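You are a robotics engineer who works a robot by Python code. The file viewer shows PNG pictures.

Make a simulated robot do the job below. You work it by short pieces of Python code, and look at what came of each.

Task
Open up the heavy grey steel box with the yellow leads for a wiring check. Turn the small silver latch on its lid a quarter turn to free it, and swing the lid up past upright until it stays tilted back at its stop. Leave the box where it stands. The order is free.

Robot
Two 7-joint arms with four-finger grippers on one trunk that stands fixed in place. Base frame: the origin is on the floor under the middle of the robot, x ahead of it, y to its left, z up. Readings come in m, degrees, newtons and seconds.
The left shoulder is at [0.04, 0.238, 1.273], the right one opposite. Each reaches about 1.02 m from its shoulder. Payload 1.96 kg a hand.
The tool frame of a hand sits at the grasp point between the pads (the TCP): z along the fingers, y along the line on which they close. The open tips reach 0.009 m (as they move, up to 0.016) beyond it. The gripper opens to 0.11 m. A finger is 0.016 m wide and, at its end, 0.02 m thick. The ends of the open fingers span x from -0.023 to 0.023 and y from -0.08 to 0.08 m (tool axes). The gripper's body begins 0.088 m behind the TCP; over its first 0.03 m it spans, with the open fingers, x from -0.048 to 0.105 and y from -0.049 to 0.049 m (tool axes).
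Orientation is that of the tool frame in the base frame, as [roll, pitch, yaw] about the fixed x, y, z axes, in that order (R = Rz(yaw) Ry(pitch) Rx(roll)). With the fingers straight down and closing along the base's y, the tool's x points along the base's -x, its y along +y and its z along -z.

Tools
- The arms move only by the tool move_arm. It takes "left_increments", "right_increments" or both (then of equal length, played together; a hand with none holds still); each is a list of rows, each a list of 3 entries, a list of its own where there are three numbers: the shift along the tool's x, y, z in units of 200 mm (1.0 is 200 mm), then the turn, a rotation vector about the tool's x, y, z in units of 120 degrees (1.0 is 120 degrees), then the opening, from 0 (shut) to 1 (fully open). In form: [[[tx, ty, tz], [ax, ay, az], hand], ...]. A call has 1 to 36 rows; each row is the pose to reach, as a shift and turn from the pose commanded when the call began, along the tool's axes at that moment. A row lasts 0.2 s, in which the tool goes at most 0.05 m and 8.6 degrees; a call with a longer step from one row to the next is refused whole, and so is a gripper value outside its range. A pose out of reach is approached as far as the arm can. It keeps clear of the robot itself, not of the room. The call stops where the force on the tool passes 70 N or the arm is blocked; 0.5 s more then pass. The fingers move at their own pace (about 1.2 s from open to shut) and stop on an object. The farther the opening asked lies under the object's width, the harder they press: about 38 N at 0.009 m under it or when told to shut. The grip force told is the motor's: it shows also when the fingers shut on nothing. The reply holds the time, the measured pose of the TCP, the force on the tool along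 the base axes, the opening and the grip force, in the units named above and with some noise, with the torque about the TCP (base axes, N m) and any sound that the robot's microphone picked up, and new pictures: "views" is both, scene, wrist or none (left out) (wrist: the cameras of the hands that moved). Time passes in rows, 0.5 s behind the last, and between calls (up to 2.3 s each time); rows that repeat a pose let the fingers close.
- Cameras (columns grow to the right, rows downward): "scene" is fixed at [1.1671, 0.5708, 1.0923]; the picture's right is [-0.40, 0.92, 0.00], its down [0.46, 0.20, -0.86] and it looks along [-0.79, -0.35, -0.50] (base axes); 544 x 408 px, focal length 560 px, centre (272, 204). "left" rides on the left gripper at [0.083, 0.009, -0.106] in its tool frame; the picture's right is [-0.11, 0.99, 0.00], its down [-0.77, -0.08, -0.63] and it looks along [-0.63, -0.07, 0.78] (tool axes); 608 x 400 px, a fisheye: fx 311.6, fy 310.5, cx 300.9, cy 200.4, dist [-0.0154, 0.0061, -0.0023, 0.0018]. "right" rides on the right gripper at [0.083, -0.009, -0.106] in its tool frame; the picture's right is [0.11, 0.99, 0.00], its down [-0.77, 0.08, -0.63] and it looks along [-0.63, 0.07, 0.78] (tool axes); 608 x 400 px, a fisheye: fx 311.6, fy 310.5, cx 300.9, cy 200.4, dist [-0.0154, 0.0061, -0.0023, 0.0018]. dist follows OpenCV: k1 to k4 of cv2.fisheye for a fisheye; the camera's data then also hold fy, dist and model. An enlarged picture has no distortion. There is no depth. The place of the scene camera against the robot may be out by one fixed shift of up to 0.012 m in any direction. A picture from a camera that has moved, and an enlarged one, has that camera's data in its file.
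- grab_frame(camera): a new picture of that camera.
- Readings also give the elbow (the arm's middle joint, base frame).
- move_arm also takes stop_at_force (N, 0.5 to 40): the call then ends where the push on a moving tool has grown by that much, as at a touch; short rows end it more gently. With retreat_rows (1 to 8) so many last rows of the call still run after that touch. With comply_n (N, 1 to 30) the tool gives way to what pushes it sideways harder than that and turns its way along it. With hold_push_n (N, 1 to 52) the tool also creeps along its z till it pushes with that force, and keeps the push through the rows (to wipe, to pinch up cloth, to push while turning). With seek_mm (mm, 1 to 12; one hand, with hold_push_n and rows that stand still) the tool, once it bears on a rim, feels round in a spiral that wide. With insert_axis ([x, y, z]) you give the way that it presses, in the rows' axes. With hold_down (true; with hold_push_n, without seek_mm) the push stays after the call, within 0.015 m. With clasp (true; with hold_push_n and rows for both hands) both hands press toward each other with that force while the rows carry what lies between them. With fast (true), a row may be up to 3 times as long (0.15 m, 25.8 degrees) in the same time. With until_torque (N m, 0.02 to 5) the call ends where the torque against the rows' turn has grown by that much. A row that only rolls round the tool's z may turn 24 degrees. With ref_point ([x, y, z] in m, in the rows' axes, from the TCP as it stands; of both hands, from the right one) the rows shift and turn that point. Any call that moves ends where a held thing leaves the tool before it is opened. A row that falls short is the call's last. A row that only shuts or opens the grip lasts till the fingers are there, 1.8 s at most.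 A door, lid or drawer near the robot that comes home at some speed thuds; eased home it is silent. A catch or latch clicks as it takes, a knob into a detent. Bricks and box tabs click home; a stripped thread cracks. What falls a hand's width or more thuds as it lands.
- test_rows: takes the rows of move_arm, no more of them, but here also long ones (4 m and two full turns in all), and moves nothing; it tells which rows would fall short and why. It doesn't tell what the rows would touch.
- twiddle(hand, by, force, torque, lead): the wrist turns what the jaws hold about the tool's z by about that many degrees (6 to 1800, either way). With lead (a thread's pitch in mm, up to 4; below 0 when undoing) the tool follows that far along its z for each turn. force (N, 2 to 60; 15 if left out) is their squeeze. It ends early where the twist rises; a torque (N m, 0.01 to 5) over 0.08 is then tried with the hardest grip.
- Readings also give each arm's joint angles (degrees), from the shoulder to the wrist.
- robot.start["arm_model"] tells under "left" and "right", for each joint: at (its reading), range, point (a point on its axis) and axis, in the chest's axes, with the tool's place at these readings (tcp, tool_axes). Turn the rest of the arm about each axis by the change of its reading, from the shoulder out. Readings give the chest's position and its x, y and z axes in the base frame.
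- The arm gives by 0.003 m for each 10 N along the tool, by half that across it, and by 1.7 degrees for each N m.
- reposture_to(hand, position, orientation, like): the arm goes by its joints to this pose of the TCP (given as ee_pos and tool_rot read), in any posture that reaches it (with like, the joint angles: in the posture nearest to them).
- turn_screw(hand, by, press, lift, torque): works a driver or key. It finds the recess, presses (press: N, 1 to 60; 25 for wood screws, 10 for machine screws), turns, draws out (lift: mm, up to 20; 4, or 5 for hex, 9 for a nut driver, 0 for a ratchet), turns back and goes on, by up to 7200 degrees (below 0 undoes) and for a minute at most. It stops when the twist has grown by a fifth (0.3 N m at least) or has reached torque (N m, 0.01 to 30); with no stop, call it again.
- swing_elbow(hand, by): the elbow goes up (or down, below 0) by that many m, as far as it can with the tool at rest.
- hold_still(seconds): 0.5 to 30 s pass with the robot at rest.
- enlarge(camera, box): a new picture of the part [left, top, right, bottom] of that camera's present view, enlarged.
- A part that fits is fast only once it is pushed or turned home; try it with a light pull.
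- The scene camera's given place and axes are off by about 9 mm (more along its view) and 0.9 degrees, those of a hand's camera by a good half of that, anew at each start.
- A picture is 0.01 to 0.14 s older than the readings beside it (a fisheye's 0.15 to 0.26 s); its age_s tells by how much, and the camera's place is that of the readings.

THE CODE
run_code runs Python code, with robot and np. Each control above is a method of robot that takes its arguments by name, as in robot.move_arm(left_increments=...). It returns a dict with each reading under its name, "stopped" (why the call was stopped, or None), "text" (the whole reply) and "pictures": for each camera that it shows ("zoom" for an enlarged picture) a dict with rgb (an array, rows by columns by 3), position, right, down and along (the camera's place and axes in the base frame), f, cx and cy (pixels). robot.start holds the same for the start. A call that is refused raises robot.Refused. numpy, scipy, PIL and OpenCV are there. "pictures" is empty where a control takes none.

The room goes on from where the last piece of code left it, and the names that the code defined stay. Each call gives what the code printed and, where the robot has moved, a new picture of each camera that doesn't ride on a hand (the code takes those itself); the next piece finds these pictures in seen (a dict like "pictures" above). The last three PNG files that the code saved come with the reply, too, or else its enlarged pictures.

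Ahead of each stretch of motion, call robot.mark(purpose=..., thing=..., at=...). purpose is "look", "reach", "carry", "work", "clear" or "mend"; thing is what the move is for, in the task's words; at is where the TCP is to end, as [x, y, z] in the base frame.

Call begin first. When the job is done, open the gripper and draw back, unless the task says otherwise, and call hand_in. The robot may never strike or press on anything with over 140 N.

Request:
begin()

```text
The code runs in /workdir/runs/start0.
clock: 0.0
left_ee_pos: [0.4442, 0.5445, 0.9122]
left_tool_rot: [-180.0, 0.1, -152.7]
left_contact_force: [-0.7, 0.3, 0.8]
left_wrist_torque: [-0.02, 0.01, 0.02]
left_grip_width: 0.1097
left_grip_force: 0.0
left_joint angles: [66.0, -9.0, 83.4, 107.5, 69.3, 123.2, 69.3]
left_elbow: [0.4437, 0.1999, 1.0962]
right_ee_pos: [0.6093, 0.0002, 0.855]
right_tool_rot: [179.9, 0.0, -152.7]
right_contact_force: [0.1, -0.4, -0.5]
right_wrist_torque: [-0.01, 0.01, 0.01]
right_grip_width: 0.1102
right_grip_force: 0.1
right_joint angles: [58.5, 10.5, -68.3, 80.6, 98.3, -121.4, 76.1]
right_elbow: [0.424, -0.2879, 1.0526]
chest position: [0.0004, 0.0005, 1.2731]
chest axes: [[1.0, 0.0, 0.0], [0.0, 1.0, 0.0], [0.0, 0.0, 1.0]]
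at 0 s; pictures: scene
```

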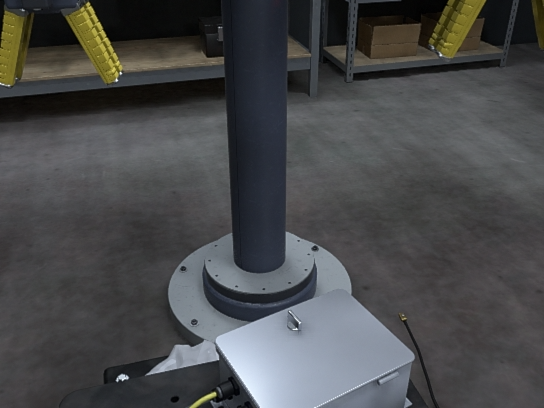

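```python
from PIL import Image
import json
print({k:v for k,v in robot.start.items() if k not in('pictures','text')})
def sv(p,name,scale=1):
    im=Image.fromarray(np.asarray(p['rgb']).astype(np.uint8))
    if scale!=1: im=im.resize((int(im.width*scale),int(im.height*scale)),Image.LANCZOS)
    im.save(name)
P={}
for c in ['scene','left','right']:
    r=robot.grab_frame(camera=c)
    p=r['pictures'][c]; P[c]=p
    print(c,{k:v for k,v in p.items() if k!='rgb'})
    sv(p,c+'0.png',2)
```

```text
{'stopped': None, 'clock': 0.0, 'left_ee_pos': [0.4442, 0.5445, 0.9122], 'left_tool_rot': [-180.0, 0.1, -152.7], 'left_contact_force': [-0.7, 0.3, 0.8], 'left_wrist_torque': [-0.02, 0.01, 0.02], 'left_grip_width': 0.1097, 'left_grip_force': 0.0, 'left_joint angles': [66.0, -9.0, 83.4, 107.5, 69.3, 123.2, 69.3], 'left_elbow': [0.4437, 0.1999, 1.0962], 'right_ee_pos': [0.6093, 0.0002, 0.855], 'right_tool_rot': [179.9, 0.0, -152.7], 'right_contact_force': [0.1, -0.4, -0.5], 'right_wrist_torque': [-0.01, 0.01, 0.01], 'right_grip_width': 0.1102, 'right_grip_force': 0.1, 'right_joint angles': [58.5, 10.5, -68.3, 80.6, 98.3, -121.4, 76.1], 'right_elbow': [0.424, -0.2879, 1.0526], 'chest position': [0.0004, 0.0005, 1.2731], 'chest axes': [[1.0, 0.0, 0.0], [0.0, 1.0, 0.0], [0.0, 0.0, 1.0]], 'arm_model': {'left': {'at': [65.97, -9.01, 83.36, 107.46, 69.29, 123.24, 69.27], 'range': [[-66.0, 170.0], [-23.0, 147.0], [-147.0, 147.0], [2.0, 144.0], [-164.0, 164.0], [-164.0, 164.0], [-172.0, 172.0]], 'point': [[0.04, 0.1611, 0.0], [0.04, 0.2383, 0.0], [0.1598, 0.2175, -0.0534], [0.4454, 0.2014, -0.1766], [0.4659, 0.3143, -0.1712], [0.4448, 0.5438, -0.1336], [0.4448, 0.5438, -0.1886]], 'axis': [[0.0, -1.0, 0.0], [0.4072, 0.0, 0.9133], [-0.9021, 0.1566, 0.4022], [0.3879, -0.1141, 0.9146], [0.0902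, -0.9828, -0.1609], [-0.5791, -0.6439, 0.5001], [0.0, -0.0001, 1.0]], 'slides': [False, False, False, False, False, False, False], 'tcp': [0.4448, 0.5438, -0.3614], 'tool_axes': [[-0.8886, -0.4587, -0.0001], [-0.4587, 0.8886, 0.0001], [0.0, 0.0001, -1.0]]}, 'right': {'at': [58.46, 10.51, -68.25, 80.62, 98.35, -121.39, 76.08], 'range': [[-66.0, 170.0], [-23.0, 147.0], [-147.0, 147.0], [2.0, 144.0], [-164.0, 164.0], [-164.0, 164.0], [-172.0, 172.0]], 'point': [[0.04, -0.1611, 0.0], [0.04, -0.2383, 0.0], [0.1512, -0.2625, -0.0683], [0.422, -0.2888, -0.2201], [0.4992, -0.2039, -0.2227], [0.6091, -0.0004, -0.1899], [0.6091, -0.0004, -0.2449]], 'axis': [[0.0, -1.0, 0.0], [-0.5231, 0.0, -0.8523], [0.838, -0.1824, -0.5143], [0.4283, -0.3643, 0.827], [0.4703, 0.8713, 0.1402], [0.8425, 0.1999, -0.5003], [-0.0002, -0.0001, -1.0]], 'slides': [False, False, False, False, False, False, False], 'tcp': [0.609, -0.0004, -0.4178], 'tool_axes': [[-0.8889, -0.4581, 0.0002], [-0.4581, 0.8889, 0.0], [-0.0002, -0.0001, -1.0]]}}}
scene {'position': array([1.1671, 0.5708, 1.0923]), 'right': array([-0.4017,  0.9158,  0.    ]), 'down': array([ 0.4609,  0.2022, -0.8641]), 'along': array([-0.7913, -0.3471, -0.5033]), 'f': 560.5, 'cx': 272.0, 'cy': 204.0, 'age_s': 0.12}
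left {'position': array([0.3685, 0.5142, 1.0164]), 'right': array([-3.608e-01,  9.327e-01,  2.000e-04]), 'down': array([0.7233, 0.2797, 0.6314]), 'along': array([ 0.5889,  0.228 , -0.7754]), 'f': 311.6, 'cx': 300.9, 'cy': 200.4, 'fy': 310.5, 'dist': array([-0.0154,  0.0061, -0.0023,  0.0018]), 'model': 'fisheye', 'age_s': 0.197}
right {'position': array([ 0.5382, -0.0469,  0.9624]), 'right': array([-0.5506,  0.8348,  0.0013]), 'down': array([0.6481, 0.4265, 0.6309]), 'along': array([ 0.5261,  0.3481, -0.7759]), 'f': 311.6, 'cx': 300.9, 'cy': 200.4, 'fy': 310.5, 'dist': array([-0.0154,  0.0061, -0.0023,  0.0018]), 'model': 'fisheye', 'age_s': 0.185}
at 0 s; pictures: scene0.png, left0.png, right0.png
```

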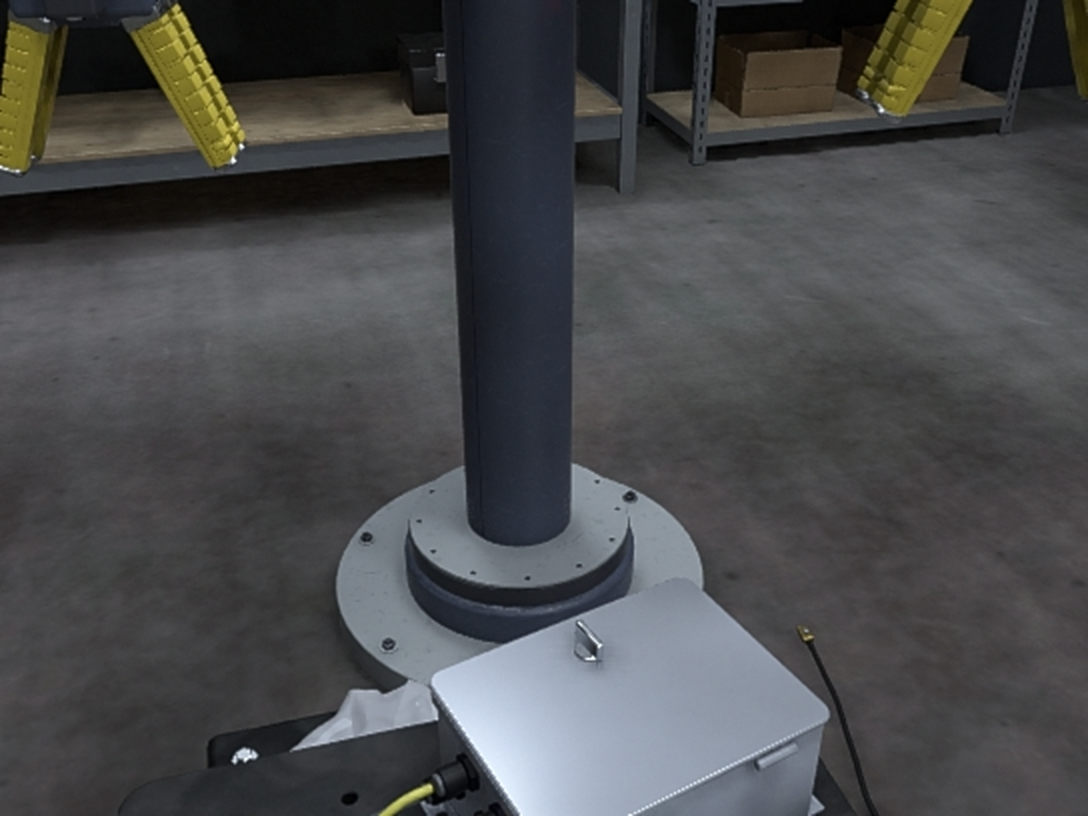

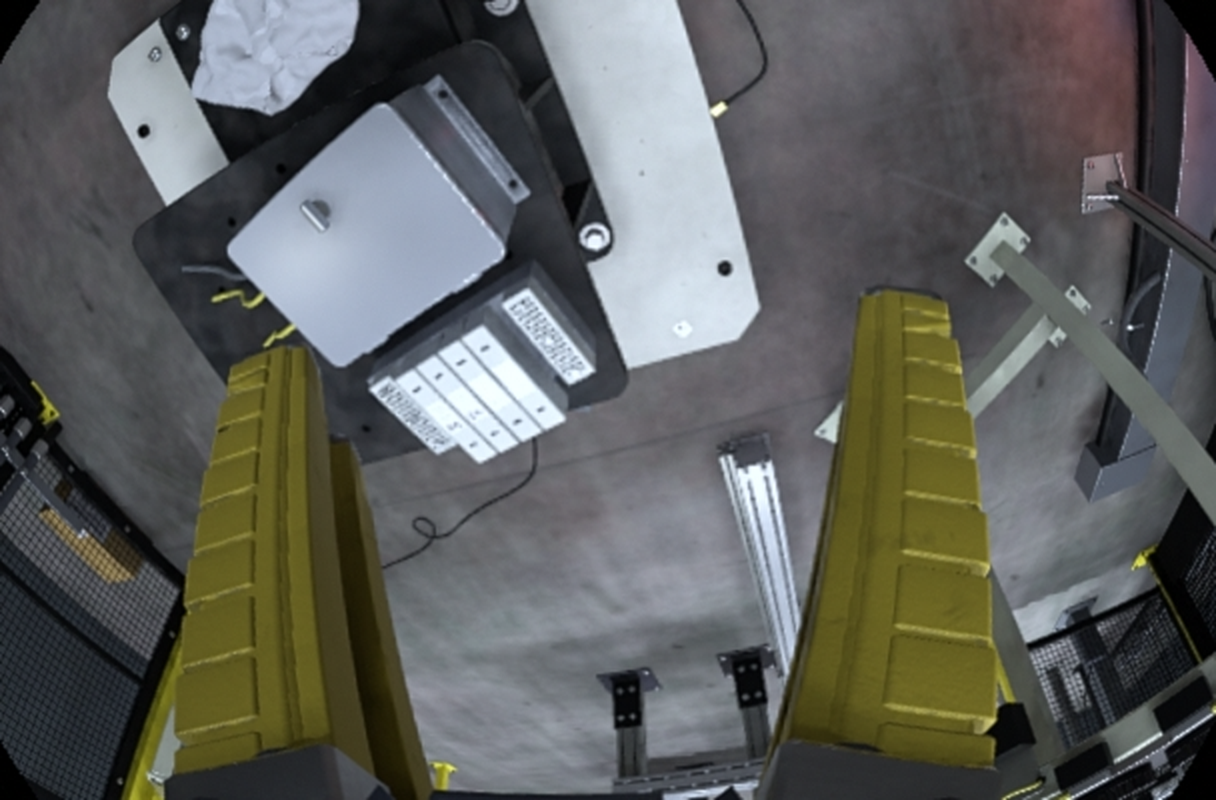

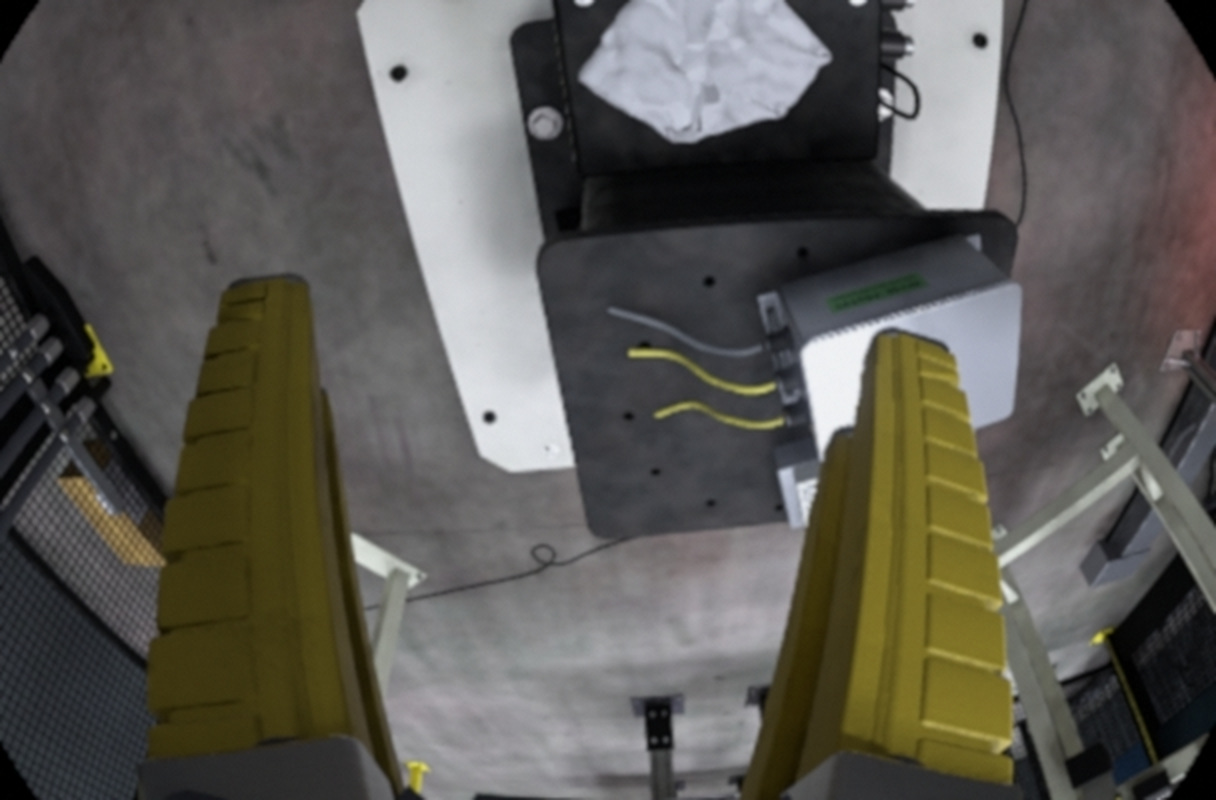

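```python
Z={}
def zoom(c,box,name):
    r=robot.enlarge(camera=c,box=box); p=r['pictures']['zoom']; Z[name]=p
    print(name,p['rgb'].shape,{k:v for k,v in p.items() if k!='rgb'})
    sv(p,name+'.png'); return p
zoom('scene',[190,270,440,408],'s1')
zoom('left',[90,20,320,250],'l1')
zoom('right',[340,90,540,280],'r1')
```

```text
s1 (408, 544, 3) {'position': array([1.1671, 0.5708, 1.0923]), 'right': array([-0.4017,  0.9158,  0.    ]), 'down': array([ 0.4609,  0.2022, -0.8641]), 'along': array([-0.7913, -0.3471, -0.5033]), 'f': 1219.6, 'cx': 178.4, 'cy': -35.9, 'age_s': 0.12}
l1 (608, 608, 3) {'position': array([0.3685, 0.5142, 1.0164]), 'right': array([-3.608e-01,  9.327e-01,  2.000e-04]), 'down': array([0.7233, 0.2797, 0.6314]), 'along': array([ 0.5889,  0.228 , -0.7754]), 'f': 592.7, 'cx': 566.5, 'cy': 489.7, 'age_s': 0.197}
r1 (608, 608, 3) {'position': array([ 0.5382, -0.0469,  0.9624]), 'right': array([-0.5506,  0.8348,  0.0013]), 'down': array([0.6481, 0.4265, 0.6309]), 'along': array([ 0.5261,  0.3481, -0.7759]), 'f': 666.5, 'cx': -84.4, 'cy': 352.1, 'age_s': 0.185}
at 0 s; pictures: s1.png, l1.png, r1.png
```

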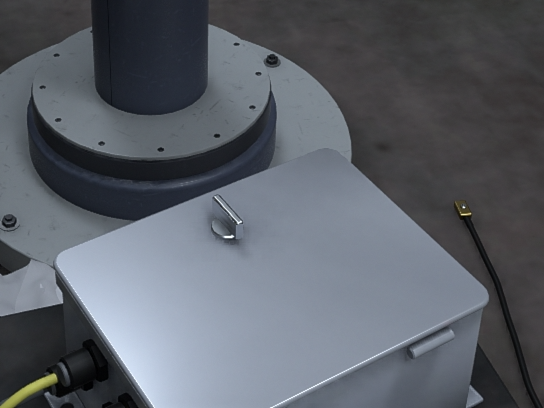

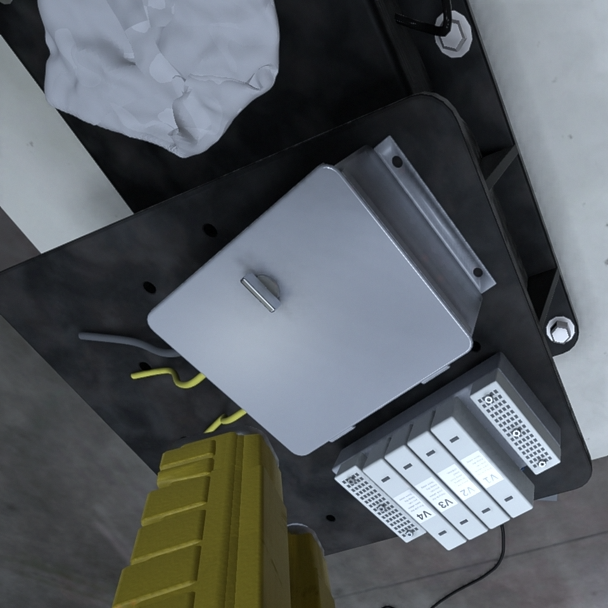

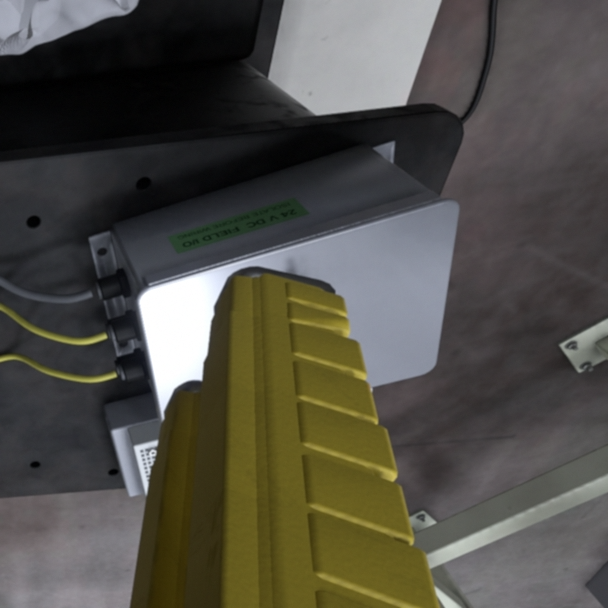

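```python
zoom('scene',[265,298,325,343],'s2')
zoom('left',[128,78,188,138],'l2')
zoom('scene',[340,330,444,408],'s3')
```

```text
s2 (408, 544, 3) {'position': array([1.1671, 0.5708, 1.0923]), 'right': array([-0.4017,  0.9158,  0.    ]), 'down': array([ 0.4609,  0.2022, -0.8641]), 'along': array([-0.7913, -0.3471, -0.5033]), 'f': 5081.7, 'cx': 63.5, 'cy': -852.3, 'age_s': 0.12}
l2 (608, 608, 3) {'position': array([0.3685, 0.5142, 1.0164]), 'right': array([-3.608e-01,  9.327e-01,  2.000e-04]), 'down': array([0.7233, 0.2797, 0.6314]), 'along': array([ 0.5889,  0.228 , -0.7754]), 'f': 2170.4, 'cx': 1444.6, 'cy': 1049.1, 'age_s': 0.197}
s3 (408, 544, 3) {'position': array([1.1671, 0.5708, 1.0923]), 'right': array([-0.4017,  0.9158,  0.    ]), 'down': array([ 0.4609,  0.2022, -0.8641]), 'along': array([-0.7913, -0.3471, -0.5033]), 'f': 2931.8, 'cx': -355.7, 'cy': -659.1, 'age_s': 0.12}
at 0 s; pictures: s2.png, l2.png, s3.png
```

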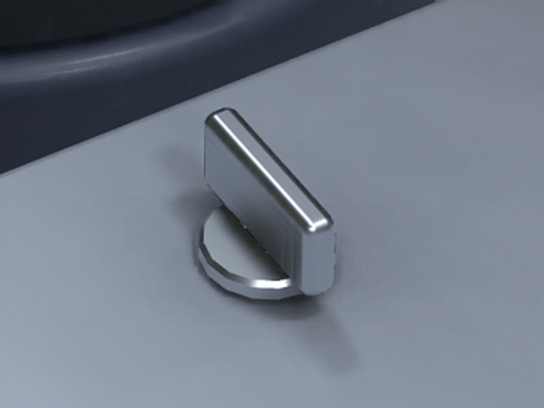

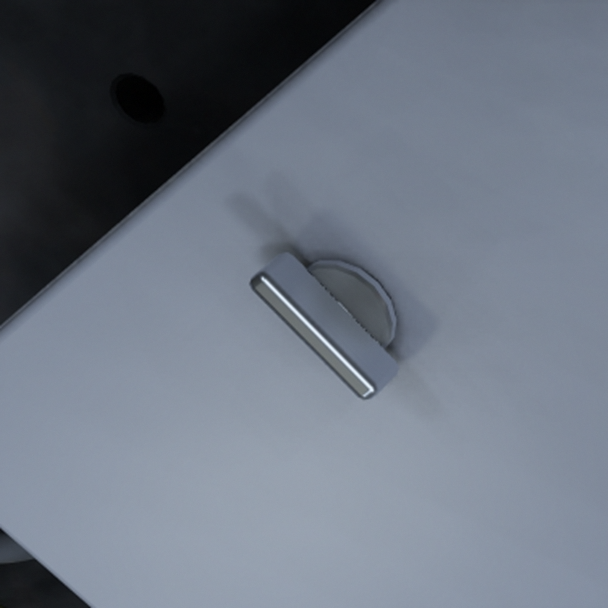

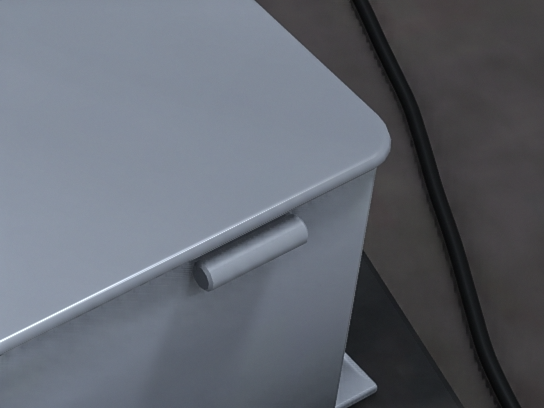

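```python
def ray(p,u,v):
    x=(u-p['cx'])/p['f']; y=(v-p['cy'])/p.get('fy',p['f'])
    if p.get('model')=='fisheye':
        import cv2
        K=np.array([[p['f'],0,p['cx']],[0,p['fy'],p['cy']],[0,0,1]])
        x,y=cv2.fisheye.undistortPoints(np.array([[[u,v]]],float),K,np.array(p['dist']))[0,0]
    d=np.array(p['along'])+x*np.array(p['right'])+y*np.array(p['down'])
    return np.array(p['position'],float),d/np.linalg.norm(d)
def tri(*rs):
    A=np.zeros((3,3));b=np.zeros(3)
    for o,d in rs:
        M=np.eye(3)-np.outer(d,d);A+=M;b+=M@o
    X=np.linalg.solve(A,b)
    return X,[float(np.linalg.norm(np.cross(X-o,d))) for o,d in rs]
def onz(r,z):
    o,d=r; return o+d*(z-o[2])/d[2]
def proj(p,X):
    d=np.array(X)-p['position']; z=d@p['along']; x=d@p['right']/z; y=d@p['down']/z
    if p.get('model')=='fisheye':
        r=np.hypot(x,y); th=np.arctan2(np.hypot(d@p['right'],d@p['down']),z); k=p['dist']
        td=th*(1+k[0]*th**2+k[1]*th**4+k[2]*th**6+k[3]*th**8)
        n=np.hypot(d@p['right'],d@p['down']); x=d@p['right']/n*td; y=d@p['down']/n*td
    return np.array([p['cx']+p['f']*x,p['cy']+p.get('fy',p['f'])*y])
np.set_printoptions(precision=4,suppress=True)
print('wing near top',tri(ray(Z['s2'],220,113),ray(Z['l2'],258,281)))
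print('wing far top',tri(ray(Z['s2'],320,224),ray(Z['l2'],368,394)))
print('corner front-left(y+)',tri(ray(Z['s1'],331,149),ray(Z['l1'],326,165),ray(Z['r1'],456,202)))
print('corner front-right',tri(ray(Z['s1'],57,258),ray(Z['l1'],148,319),ray(Z['r1'],141,291)))
print('corner back-left',tri(ray(Z['s1'],488,296),ray(Z['l1'],472,346),ray(Z['r1'],433,372)))
print('hinge',tri(ray(Z['s1'],431,343),ray(Z['l1'],436,376)))
```

```text
wing near top (array([0.6049, 0.3474, 0.5695]), [0.003390849063911437, 0.003390849063911421])
wing far top (array([0.622 , 0.3704, 0.5694]), [0.0035984846018260316, 0.0035984846018259353])
corner front-left(y+) (array([0.5069, 0.389 , 0.5425]), [0.009732232112684118, 0.0053826927167414315, 0.007421395243357733])
corner front-right (array([0.6787, 0.2622, 0.541 ]), [0.009988186594281481, 0.004447036194333486, 0.008694385101771967])
corner back-left (array([0.604 , 0.5216, 0.5441]), [0.007130819315139974, 0.003983951775326778, 0.0061581545386935055])
hinge (array([0.6474, 0.5007, 0.5438]), [0.0028541395699946564, 0.0028541395699946373])
at 0 s; pictures: none, as the robot has not moved
```

```python
zoom('scene',[0,0,136,102],'s4')
zoom('scene',[415,0,505,68],'s5')
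zoom('right',[380,120,520,200],'r2')
```

```text
s4 (408, 544, 3) {'position': array([1.1671, 0.5708, 1.0923]), 'right': array([-0.4017,  0.9158,  0.    ]), 'down': array([ 0.4609,  0.2022, -0.8641]), 'along': array([-0.7913, -0.3471, -0.5033]), 'f': 2241.9, 'cx': 1088.0, 'cy': 816.0, 'age_s': 0.12}
s5 (408, 544, 3) {'position': array([1.1671, 0.5708, 1.0923]), 'right': array([-0.4017,  0.9158,  0.    ]), 'down': array([ 0.4609,  0.2022, -0.8641]), 'along': array([-0.7913, -0.3471, -0.5033]), 'f': 3362.9, 'cx': -856.0, 'cy': 1224.0, 'age_s': 0.12}
r2 (608, 608, 3) {'position': array([ 0.5382, -0.0469,  0.9624]), 'right': array([-0.5506,  0.8348,  0.0013]), 'down': array([0.6481, 0.4265, 0.6309]), 'along': array([ 0.5261,  0.3481, -0.7759]), 'f': 976.2, 'cx': -253.6, 'cy': 463.0, 'age_s': 0.185}
at 0 s; pictures: s4.png, s5.png, r2.png
```

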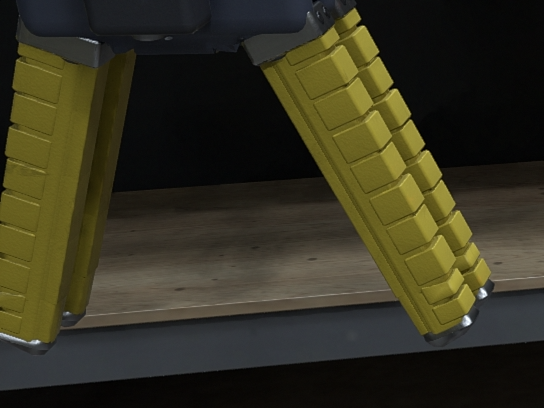

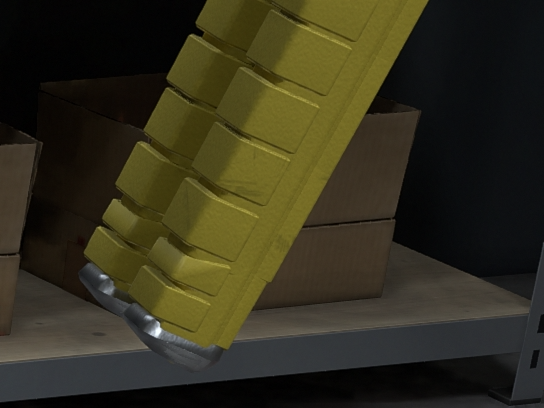

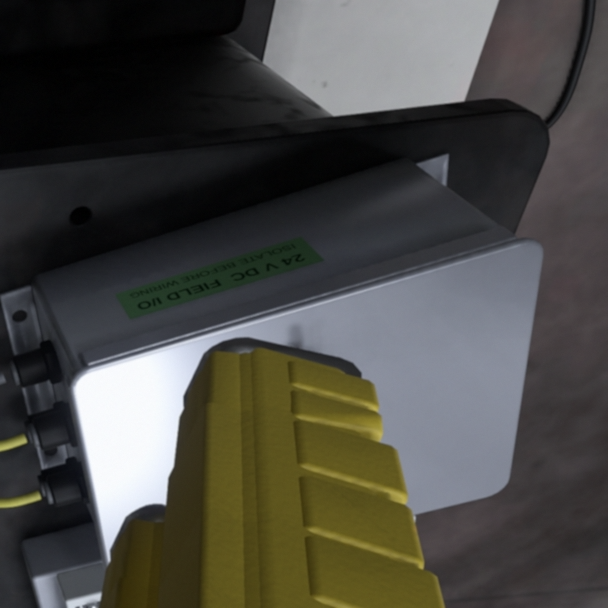

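```python
zoom('scene',[200,325,260,370],'s6')
zoom('left',[170,30,240,100],'l3')
zoom('right',[470,110,525,165],'r3')
```

```text
s6 (408, 544, 3) {'position': array([1.1671, 0.5708, 1.0923]), 'right': array([-0.4017,  0.9158,  0.    ]), 'down': array([ 0.4609,  0.2022, -0.8641]), 'along': array([-0.7913, -0.3471, -0.5033]), 'f': 5081.7, 'cx': 652.8, 'cy': -1097.1, 'age_s': 0.12}
l3 (608, 608, 3) {'position': array([0.3685, 0.5142, 1.0164]), 'right': array([-0.3608,  0.9327,  0.0002]), 'down': array([0.7233, 0.2797, 0.6314]), 'along': array([ 0.5889,  0.228 , -0.7754]), 'f': 1887.5, 'cx': 976.7, 'cy': 1250.4, 'age_s': 0.197}
r3 (608, 608, 3) {'position': array([ 0.5382, -0.0469,  0.9624]), 'right': array([-0.5506,  0.8348,  0.0013]), 'down': array([0.6481, 0.4265, 0.6309]), 'along': array([ 0.5261,  0.3481, -0.7759]), 'f': 1958.1, 'cx': -1193.4, 'cy': 793.7, 'age_s': 0.185}
at 0 s; pictures: s6.png, l3.png, r3.png
```

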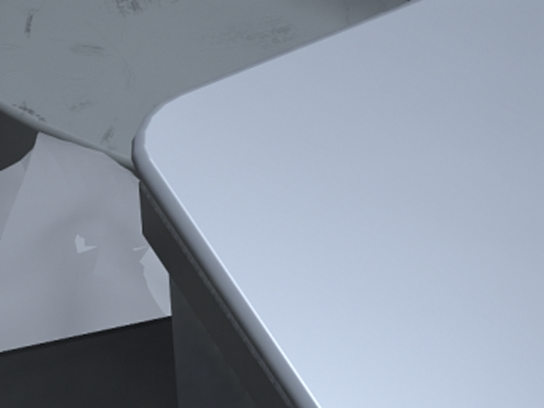

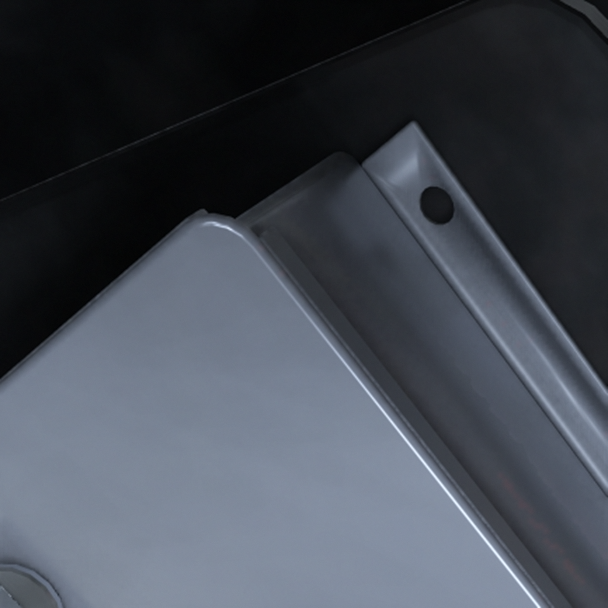

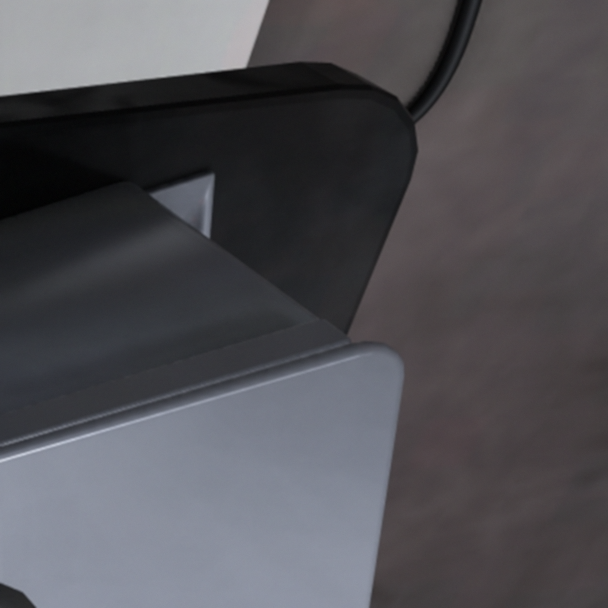

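```python
zoom('left',[200,95,270,165],'l4')
zoom('left',[140,135,210,205],'l5')
zoom('left',[95,95,165,165],'l6')
```

```text
l4 (608, 608, 3) {'position': array([0.3685, 0.5142, 1.0164]), 'right': array([-0.3608,  0.9327,  0.0002]), 'down': array([0.7233, 0.2797, 0.6314]), 'along': array([ 0.5889,  0.228 , -0.7754]), 'f': 2268.1, 'cx': 815.5, 'cy': 851.5, 'age_s': 0.197}
l5 (608, 608, 3) {'position': array([0.3685, 0.5142, 1.0164]), 'right': array([-0.3608,  0.9327,  0.0002]), 'down': array([0.7233, 0.2797, 0.6314]), 'along': array([ 0.5889,  0.228 , -0.7754]), 'f': 2173.9, 'cx': 1261.5, 'cy': 543.2, 'age_s': 0.197}
l6 (608, 608, 3) {'position': array([0.3685, 0.5142, 1.0164]), 'right': array([-0.3608,  0.9327,  0.0002]), 'down': array([0.7233, 0.2797, 0.6314]), 'along': array([ 0.5889,  0.228 , -0.7754]), 'f': 1711.8, 'cx': 1412.3, 'cy': 771.8, 'age_s': 0.197}
at 0 s; pictures: l4.png, l5.png, l6.png
```

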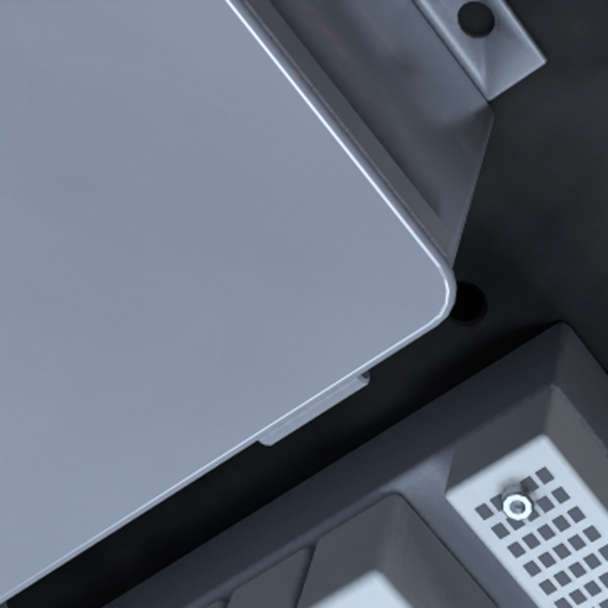

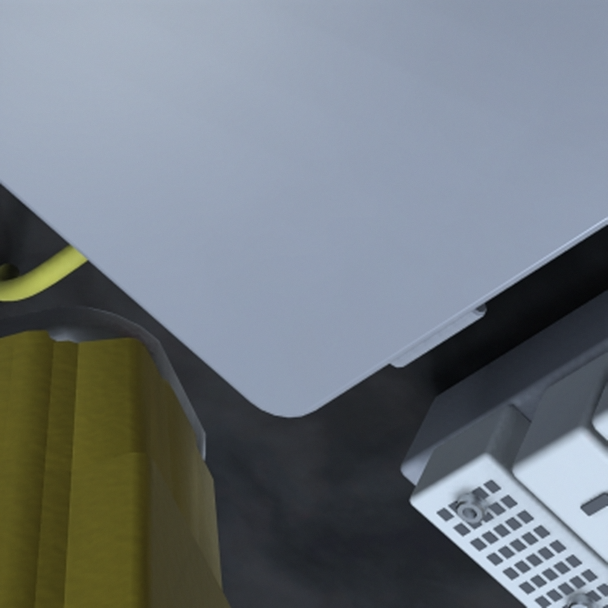

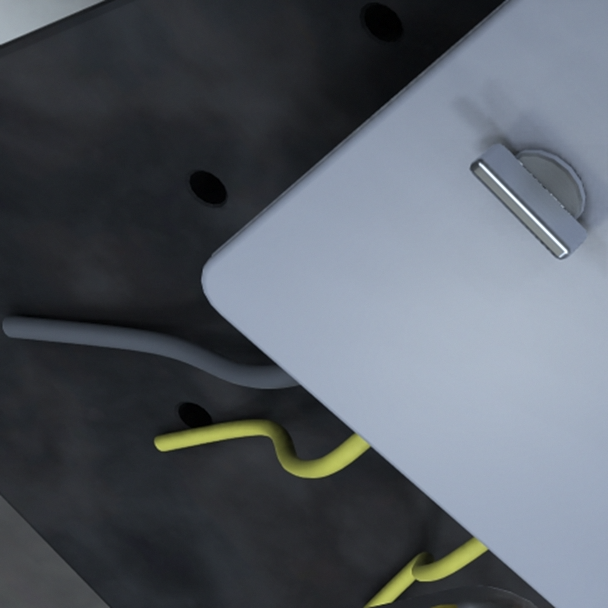

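```python
from scipy.optimize import least_squares
from scipy.spatial.transform import Rotation as Ro
Z['L0']=P['left'];Z['R0']=P['right'];Z['S0']=P['scene']
def camof(n): return {'l':1,'r':2,'s':0}[n[0].lower()]
def corr(p,e):
    B=np.array([p['right'],p['down'],p['along']]).T
    B2=B@Ro.from_rotvec(e[3:6]).as_matrix()
    q=dict(p);q['position']=np.array(p['position'])+B@e[:3];q['right'],q['down'],q['along']=B2.T
    return q
pts={
 'flFL':[('l3',414,122),('r3',214,172)],
 'flBL':[('l4',546,62),('s3',377,388)],
 'grey':[('l6',6,326),('R0',305,155.5)],
 'yel':[('l6',158,443),('R0',314.5,176.5)],
 'hA':[('l6',382,21),('r1',143,183)],
 'hB':[('l6',208,187),('r1',33,221)],
 'wn':[('s2',220,113),('l2',258,281)],
 'wf':[('s2',320,224),('l2',368,394)],
 'loop':[('L0',212,263.5),('R0',271.5,277)],
 'wph':[('L0',71.5,65.5),('R0',199,36.5)],
}
# silhouette edges of the lid plate: (pic,u,v,edge,dz below the top)
edges=[('l2',380,2,'F',.002),('l2',2,330,'F',.002),('l6',225,246,'F',.002),('l3',170,235,'F',.002),
 ('l6',225,320,'R',.001),('l6',545,603,'R',.001),('l5',2,185,'R',.001),('l5',245,400,'R',.001),
 ('l5',325,406,'B',.001),('l5',604,228,'B',.001),('l4',8,602,'B',.001),('l4',425,335,'B',.001),
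 ('l4',240,2,'L',.003),('l4',447,264,'L',.003),('l3',262,241,'L',.003),('l3',545,603,'L',.003),
 ('s2',2,174,'F',.001),('s2',440,2,'F',.001),('s6',185,93,'F',.001),('s1',310,153,'F',.001),
 ('s3',256,2,'L',.001),('s3',375,113,'L',.001),('s1',350,162,'L',.001),
 ('s3',2,354,'B',.003),('s3',365,173,'B',.003),('s6',143,184,'R',.003),('s6',297,405,'R',.003),
 ('r3',402,400,'L',.001),('r3',372,604,'L',.001),('r2',512,470,'L',.001),('r2',420,513,'B',.001),('r2',490,495,'B',.001),
 ('r3',2,460,'F',.0),('r3',340,357,'F',.0),('r2',100,365,'F',.0),('r2',77,395,'R',0.),('r2',102,550,'R',0.)]
def axes(a): return np.array([np.cos(a),np.sin(a),0]),np.array([-np.sin(a),np.cos(a),0])
def solve(extra=None,verbose=True):
    names=list(pts)
    X0=[tri(*[ray(Z[n],u,v) for n,u,v in pts[k]])[0] for k in names]
    x0=np.r_[np.zeros(18),[0.645,0.39,0.545,0.93,0.085,0.11],np.ravel(X0)]
    def f(x):
        E=x[:18].reshape(3,6);b=x[18:24];X=dict(zip(names,x[24:].reshape(-1,3)))
        C={n:corr(Z[n],E[camof(n)]) for n in Z}
        r=[]
        for k in names:
            for n,u,v in pts[k]:
                s=max(0.7,C[n]['f']/1000)
                r+=list((proj(C[n],X[k])-[u,v])/s)
        nn,hh=axes(b[3]);c=b[:3]
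        for n,u,v,e,dz in edges:
            q=onz(ray(C[n],u,v),b[2]-dz)-c
            d={'F':-q@nn-b[4],'B':q@nn-b[4],'L':q@hh-b[5],'R':-q@hh-b[5]}[e]
            r.append(d/0.0006)
        r.append((X['wn'][2]-X['wf'][2])/.0005);r.append((X['flFL'][2]-X['flBL'][2])/.0007);r.append((X['hA'][2]-X['hB'][2])/.0007)
        r.append(((X['wn']+X['wf'])/2-c)@hh/.0005); r.append((X['loop'][2]-.003)/.005); r.append((X['flFL'][2]-X['hA'][2]-.002)/.0015)
        r+=list(E[0,:3]/.009)+list(E[0,3:]/np.radians(.6))
        for i in (1,2): r+=list(E[i,:3]/.0033)+list(E[i,3:]/np.radians(.33))
        if extra: r+=list(extra(C,X,b))
        return np.array(r)
    s=least_squares(f,x0,x_scale=0.01,loss='soft_l1',f_scale=2)
    x=s.x;cov=np.linalg.inv(s.jac.T@s.jac)
    if verbose:
        print('cost',s.cost,len(s.fun));print(np.round(s.fun,1))
        print(x[:18].reshape(3,6));print('box',x[18:24],'sd',np.sqrt(np.diag(cov))[18:24])
        for k,X in zip(names,x[24:].reshape(-1,3)):print(k,X)
    return x[:18].reshape(3,6),x[18:24],dict(zip(names,x[24:].reshape(-1,3)))
def ex(C,X,b):
    r=[]
    # trunk column axis in the scene picture
    for u,v in [((93+208)/2,20),((98+207)/2,85)]:
        o,d=ray(C['s1'],u,v); m=np.cross(d,[0,0,1]);m/=np.linalg.norm(m); r.append(o@m/.003)
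    return r
E,bx,XP=solve(ex)
```

```text
cost 16.24931193196606 103
[ 0.2 -0.2 -0.3  0.1  0.2 -0.  -0.3  0.  -0.   0.4  0.2 -0.9 -0.   0.1
  0.1 -0.3 -0.1  0.5  0.2 -0.4 -0.2  0.1  0.2  0.1  0.4  0.4 -0.4  0.1
  0.2  0.4 -0.3  0.   0.5  0.1 -0.4 -0.4 -0.  -0.2 -0.   0.2  0.2 -0.5
 -0.2  0.7  0.5  1.4 -0.6 -0.1  0.3 -0.2  0.6 -0.4 -0.3 -0.   0.5 -0.1
  0.5  0.2 -0.7 -0.  -0.2 -0.4 -0.1  0.3  0.1  0.1 -0.9 -0.4  0.1  0.7
  0.2 -1.1 -1.7  0.1  1.2 -2.8  2.7 -0.  -0.1  0.3  0.4  0.4  0.8 -0.9
 -0.  -1.  -0.7 -0.6  0.2 -0.  -0.6 -0.3  1.   0.4 -0.3  0.1  0.1  0.4
  0.   0.   0.8 -0.1  0.2]
[[-0.0078 -0.0003 -0.0091 -0.0076 -0.0067  0.0017]
 [-0.0001 -0.0019 -0.0009  0.0058  0.0022 -0.0016]
 [ 0.0002  0.0003  0.0015  0.0003  0.      0.0047]]
box [0.645  0.3883 0.538  0.9403 0.086  0.112 ] sd [0.0029 0.0025 0.0034 0.004  0.0005 0.0007]
flFL [0.4983 0.402  0.4265]
flBL [0.5877 0.5249 0.4266]
grey [0.7964 0.1351 0.4317]
yel [0.8306 0.1814 0.4283]
hA [0.6389 0.2569 0.4233]
hB [0.7195 0.2009 0.4231]
wn [0.6081 0.3382 0.556 ]
wf [0.6254 0.3618 0.5561]
loop [1.6906 0.5317 0.0049]
wph [ 0.8038 -0.2259  0.0432]
at 0 s; pictures: none, as the robot has not moved
```

```python
from scipy.spatial.transform import Slerp
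nn,hh=axes(bx[3]);up=np.array([0,0,1.])
def Rrpy(r): return Ro.from_euler('xyz',r,degrees=True).as_matrix()
def rpy(R): return Ro.from_matrix(R).as_euler('xyz',degrees=True)
def rot(ax,deg): return Ro.from_rotvec(np.array(ax)/np.linalg.norm(ax)*np.radians(deg)).as_matrix()
def torows(p0,R0,poses):
    rows=[]
    for p,R,g in poses:
        rows.append([list(map(float,R0.T@(np.array(p)-p0)/0.2)),list(map(float,np.degrees(Ro.from_matrix(R0.T@R).as_rotvec())/120)),float(g)])
    return rows
def slerp(Ra,Rb,s): return Ra@Ro.from_rotvec(s*Ro.from_matrix(Ra.T@Rb).as_rotvec()).as_matrix()
def line(a,b,N,ease=True):
    out=[]
    for i in range(1,N+1):
        s=i/N
        if ease: s=0.5-0.5*np.cos(np.pi*s)
        out.append((a[0]+(b[0]-a[0])*s,slerp(a[1],b[1],s),a[2]+(b[2]-a[2])*s))
    return out
M=robot.start['arm_model']['left']
CH=np.array([0,0,1.2731])
cur=(np.array(M['tcp'])+CH,np.array(M['tool_axes']).T,1.0)
cur=(cur[0],Ro.from_matrix(cur[1]).as_matrix(),1.0)
print(cur[0],rpy(cur[1]))
W=(XP['wn']+XP['wf'])/2
Rg=np.array([-nn,hh,-up]).T
print(W,rpy(Rg))
pre=(W+[0,0,.07],Rg,.35);g=(W+[0,0,.004],Rg,.35)
for sgn in (1,-1):
    ps=line(cur,pre,14)+line(pre,g,3)+line(g,(g[0],rot(up,sgn*92)@Rg,.35),12,False)
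    r=robot.test_rows(left_increments=torows(cur[0],cur[1],ps));print(sgn,r['text'])
def fk(q,allp=False):
    T=np.eye(4);ps=[]
    for i in range(7):
        a=np.array(M['axis'][i]);p=np.array(M['point'][i]);R=rot(a,q[i]-M['at'][i])
        ps.append((T@np.r_[p,1])[:3]+CH)
        A=np.eye(4);A[:3,:3]=R;A[:3,3]=p-R@p;T=T@A
    p=(T@np.r_[M['tcp'],1])[:3]+CH;R=T[:3,:3]@np.array(M['tool_axes']).T
    return (p,R,ps) if allp else (p,R)
lo,hi=np.array(M['range']).T
def ik(p,R,q0):
    def f(q):
        a,B=fk(q);return np.r_[(a-p)*1000,np.degrees(Ro.from_matrix(B.T@R).as_rotvec())*5,(q-q0)*.02]
    s=least_squares(f,np.clip(q0,lo+.01,hi-.01),bounds=(lo,hi));return s.x,np.linalg.norm(s.fun[:6])
q=np.array(M['at'])
for p,R,_ in line(cur,pre,14)+line(pre,g,3):
    q,e=ik(p,R,q)
print(np.round(q),e,fk(q,True)[2][3])
```

```text
[0.4448 0.5438 0.9117] [ 179.9946    0.0042 -152.697 ]
[0.6167 0.35   0.556 ] [-180.        0.     -126.1251]
1 left hand would fall short: row 16, 17, 18, 19, 20, 21, 22, 23, 24, 25, 26, 27, 28, 29 (row 16: joint 7 at its end (1 is at the shoulder); short by 0.006 m and 0.0 degrees; another posture of the arm reaches the last pose)
-1 left hand would fall short: row 16, 17 (row 16: joint 7 at its end (1 is at the shoulder); short by 0.006 m and 0.0 degrees; another posture of the arm reaches the last pose)
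[ 54. -10. 103.  45.  90.  61. 172.] 9.585033236145065 [0.3929 0.1915 1.0083]
at 0 s; pictures: scene
```

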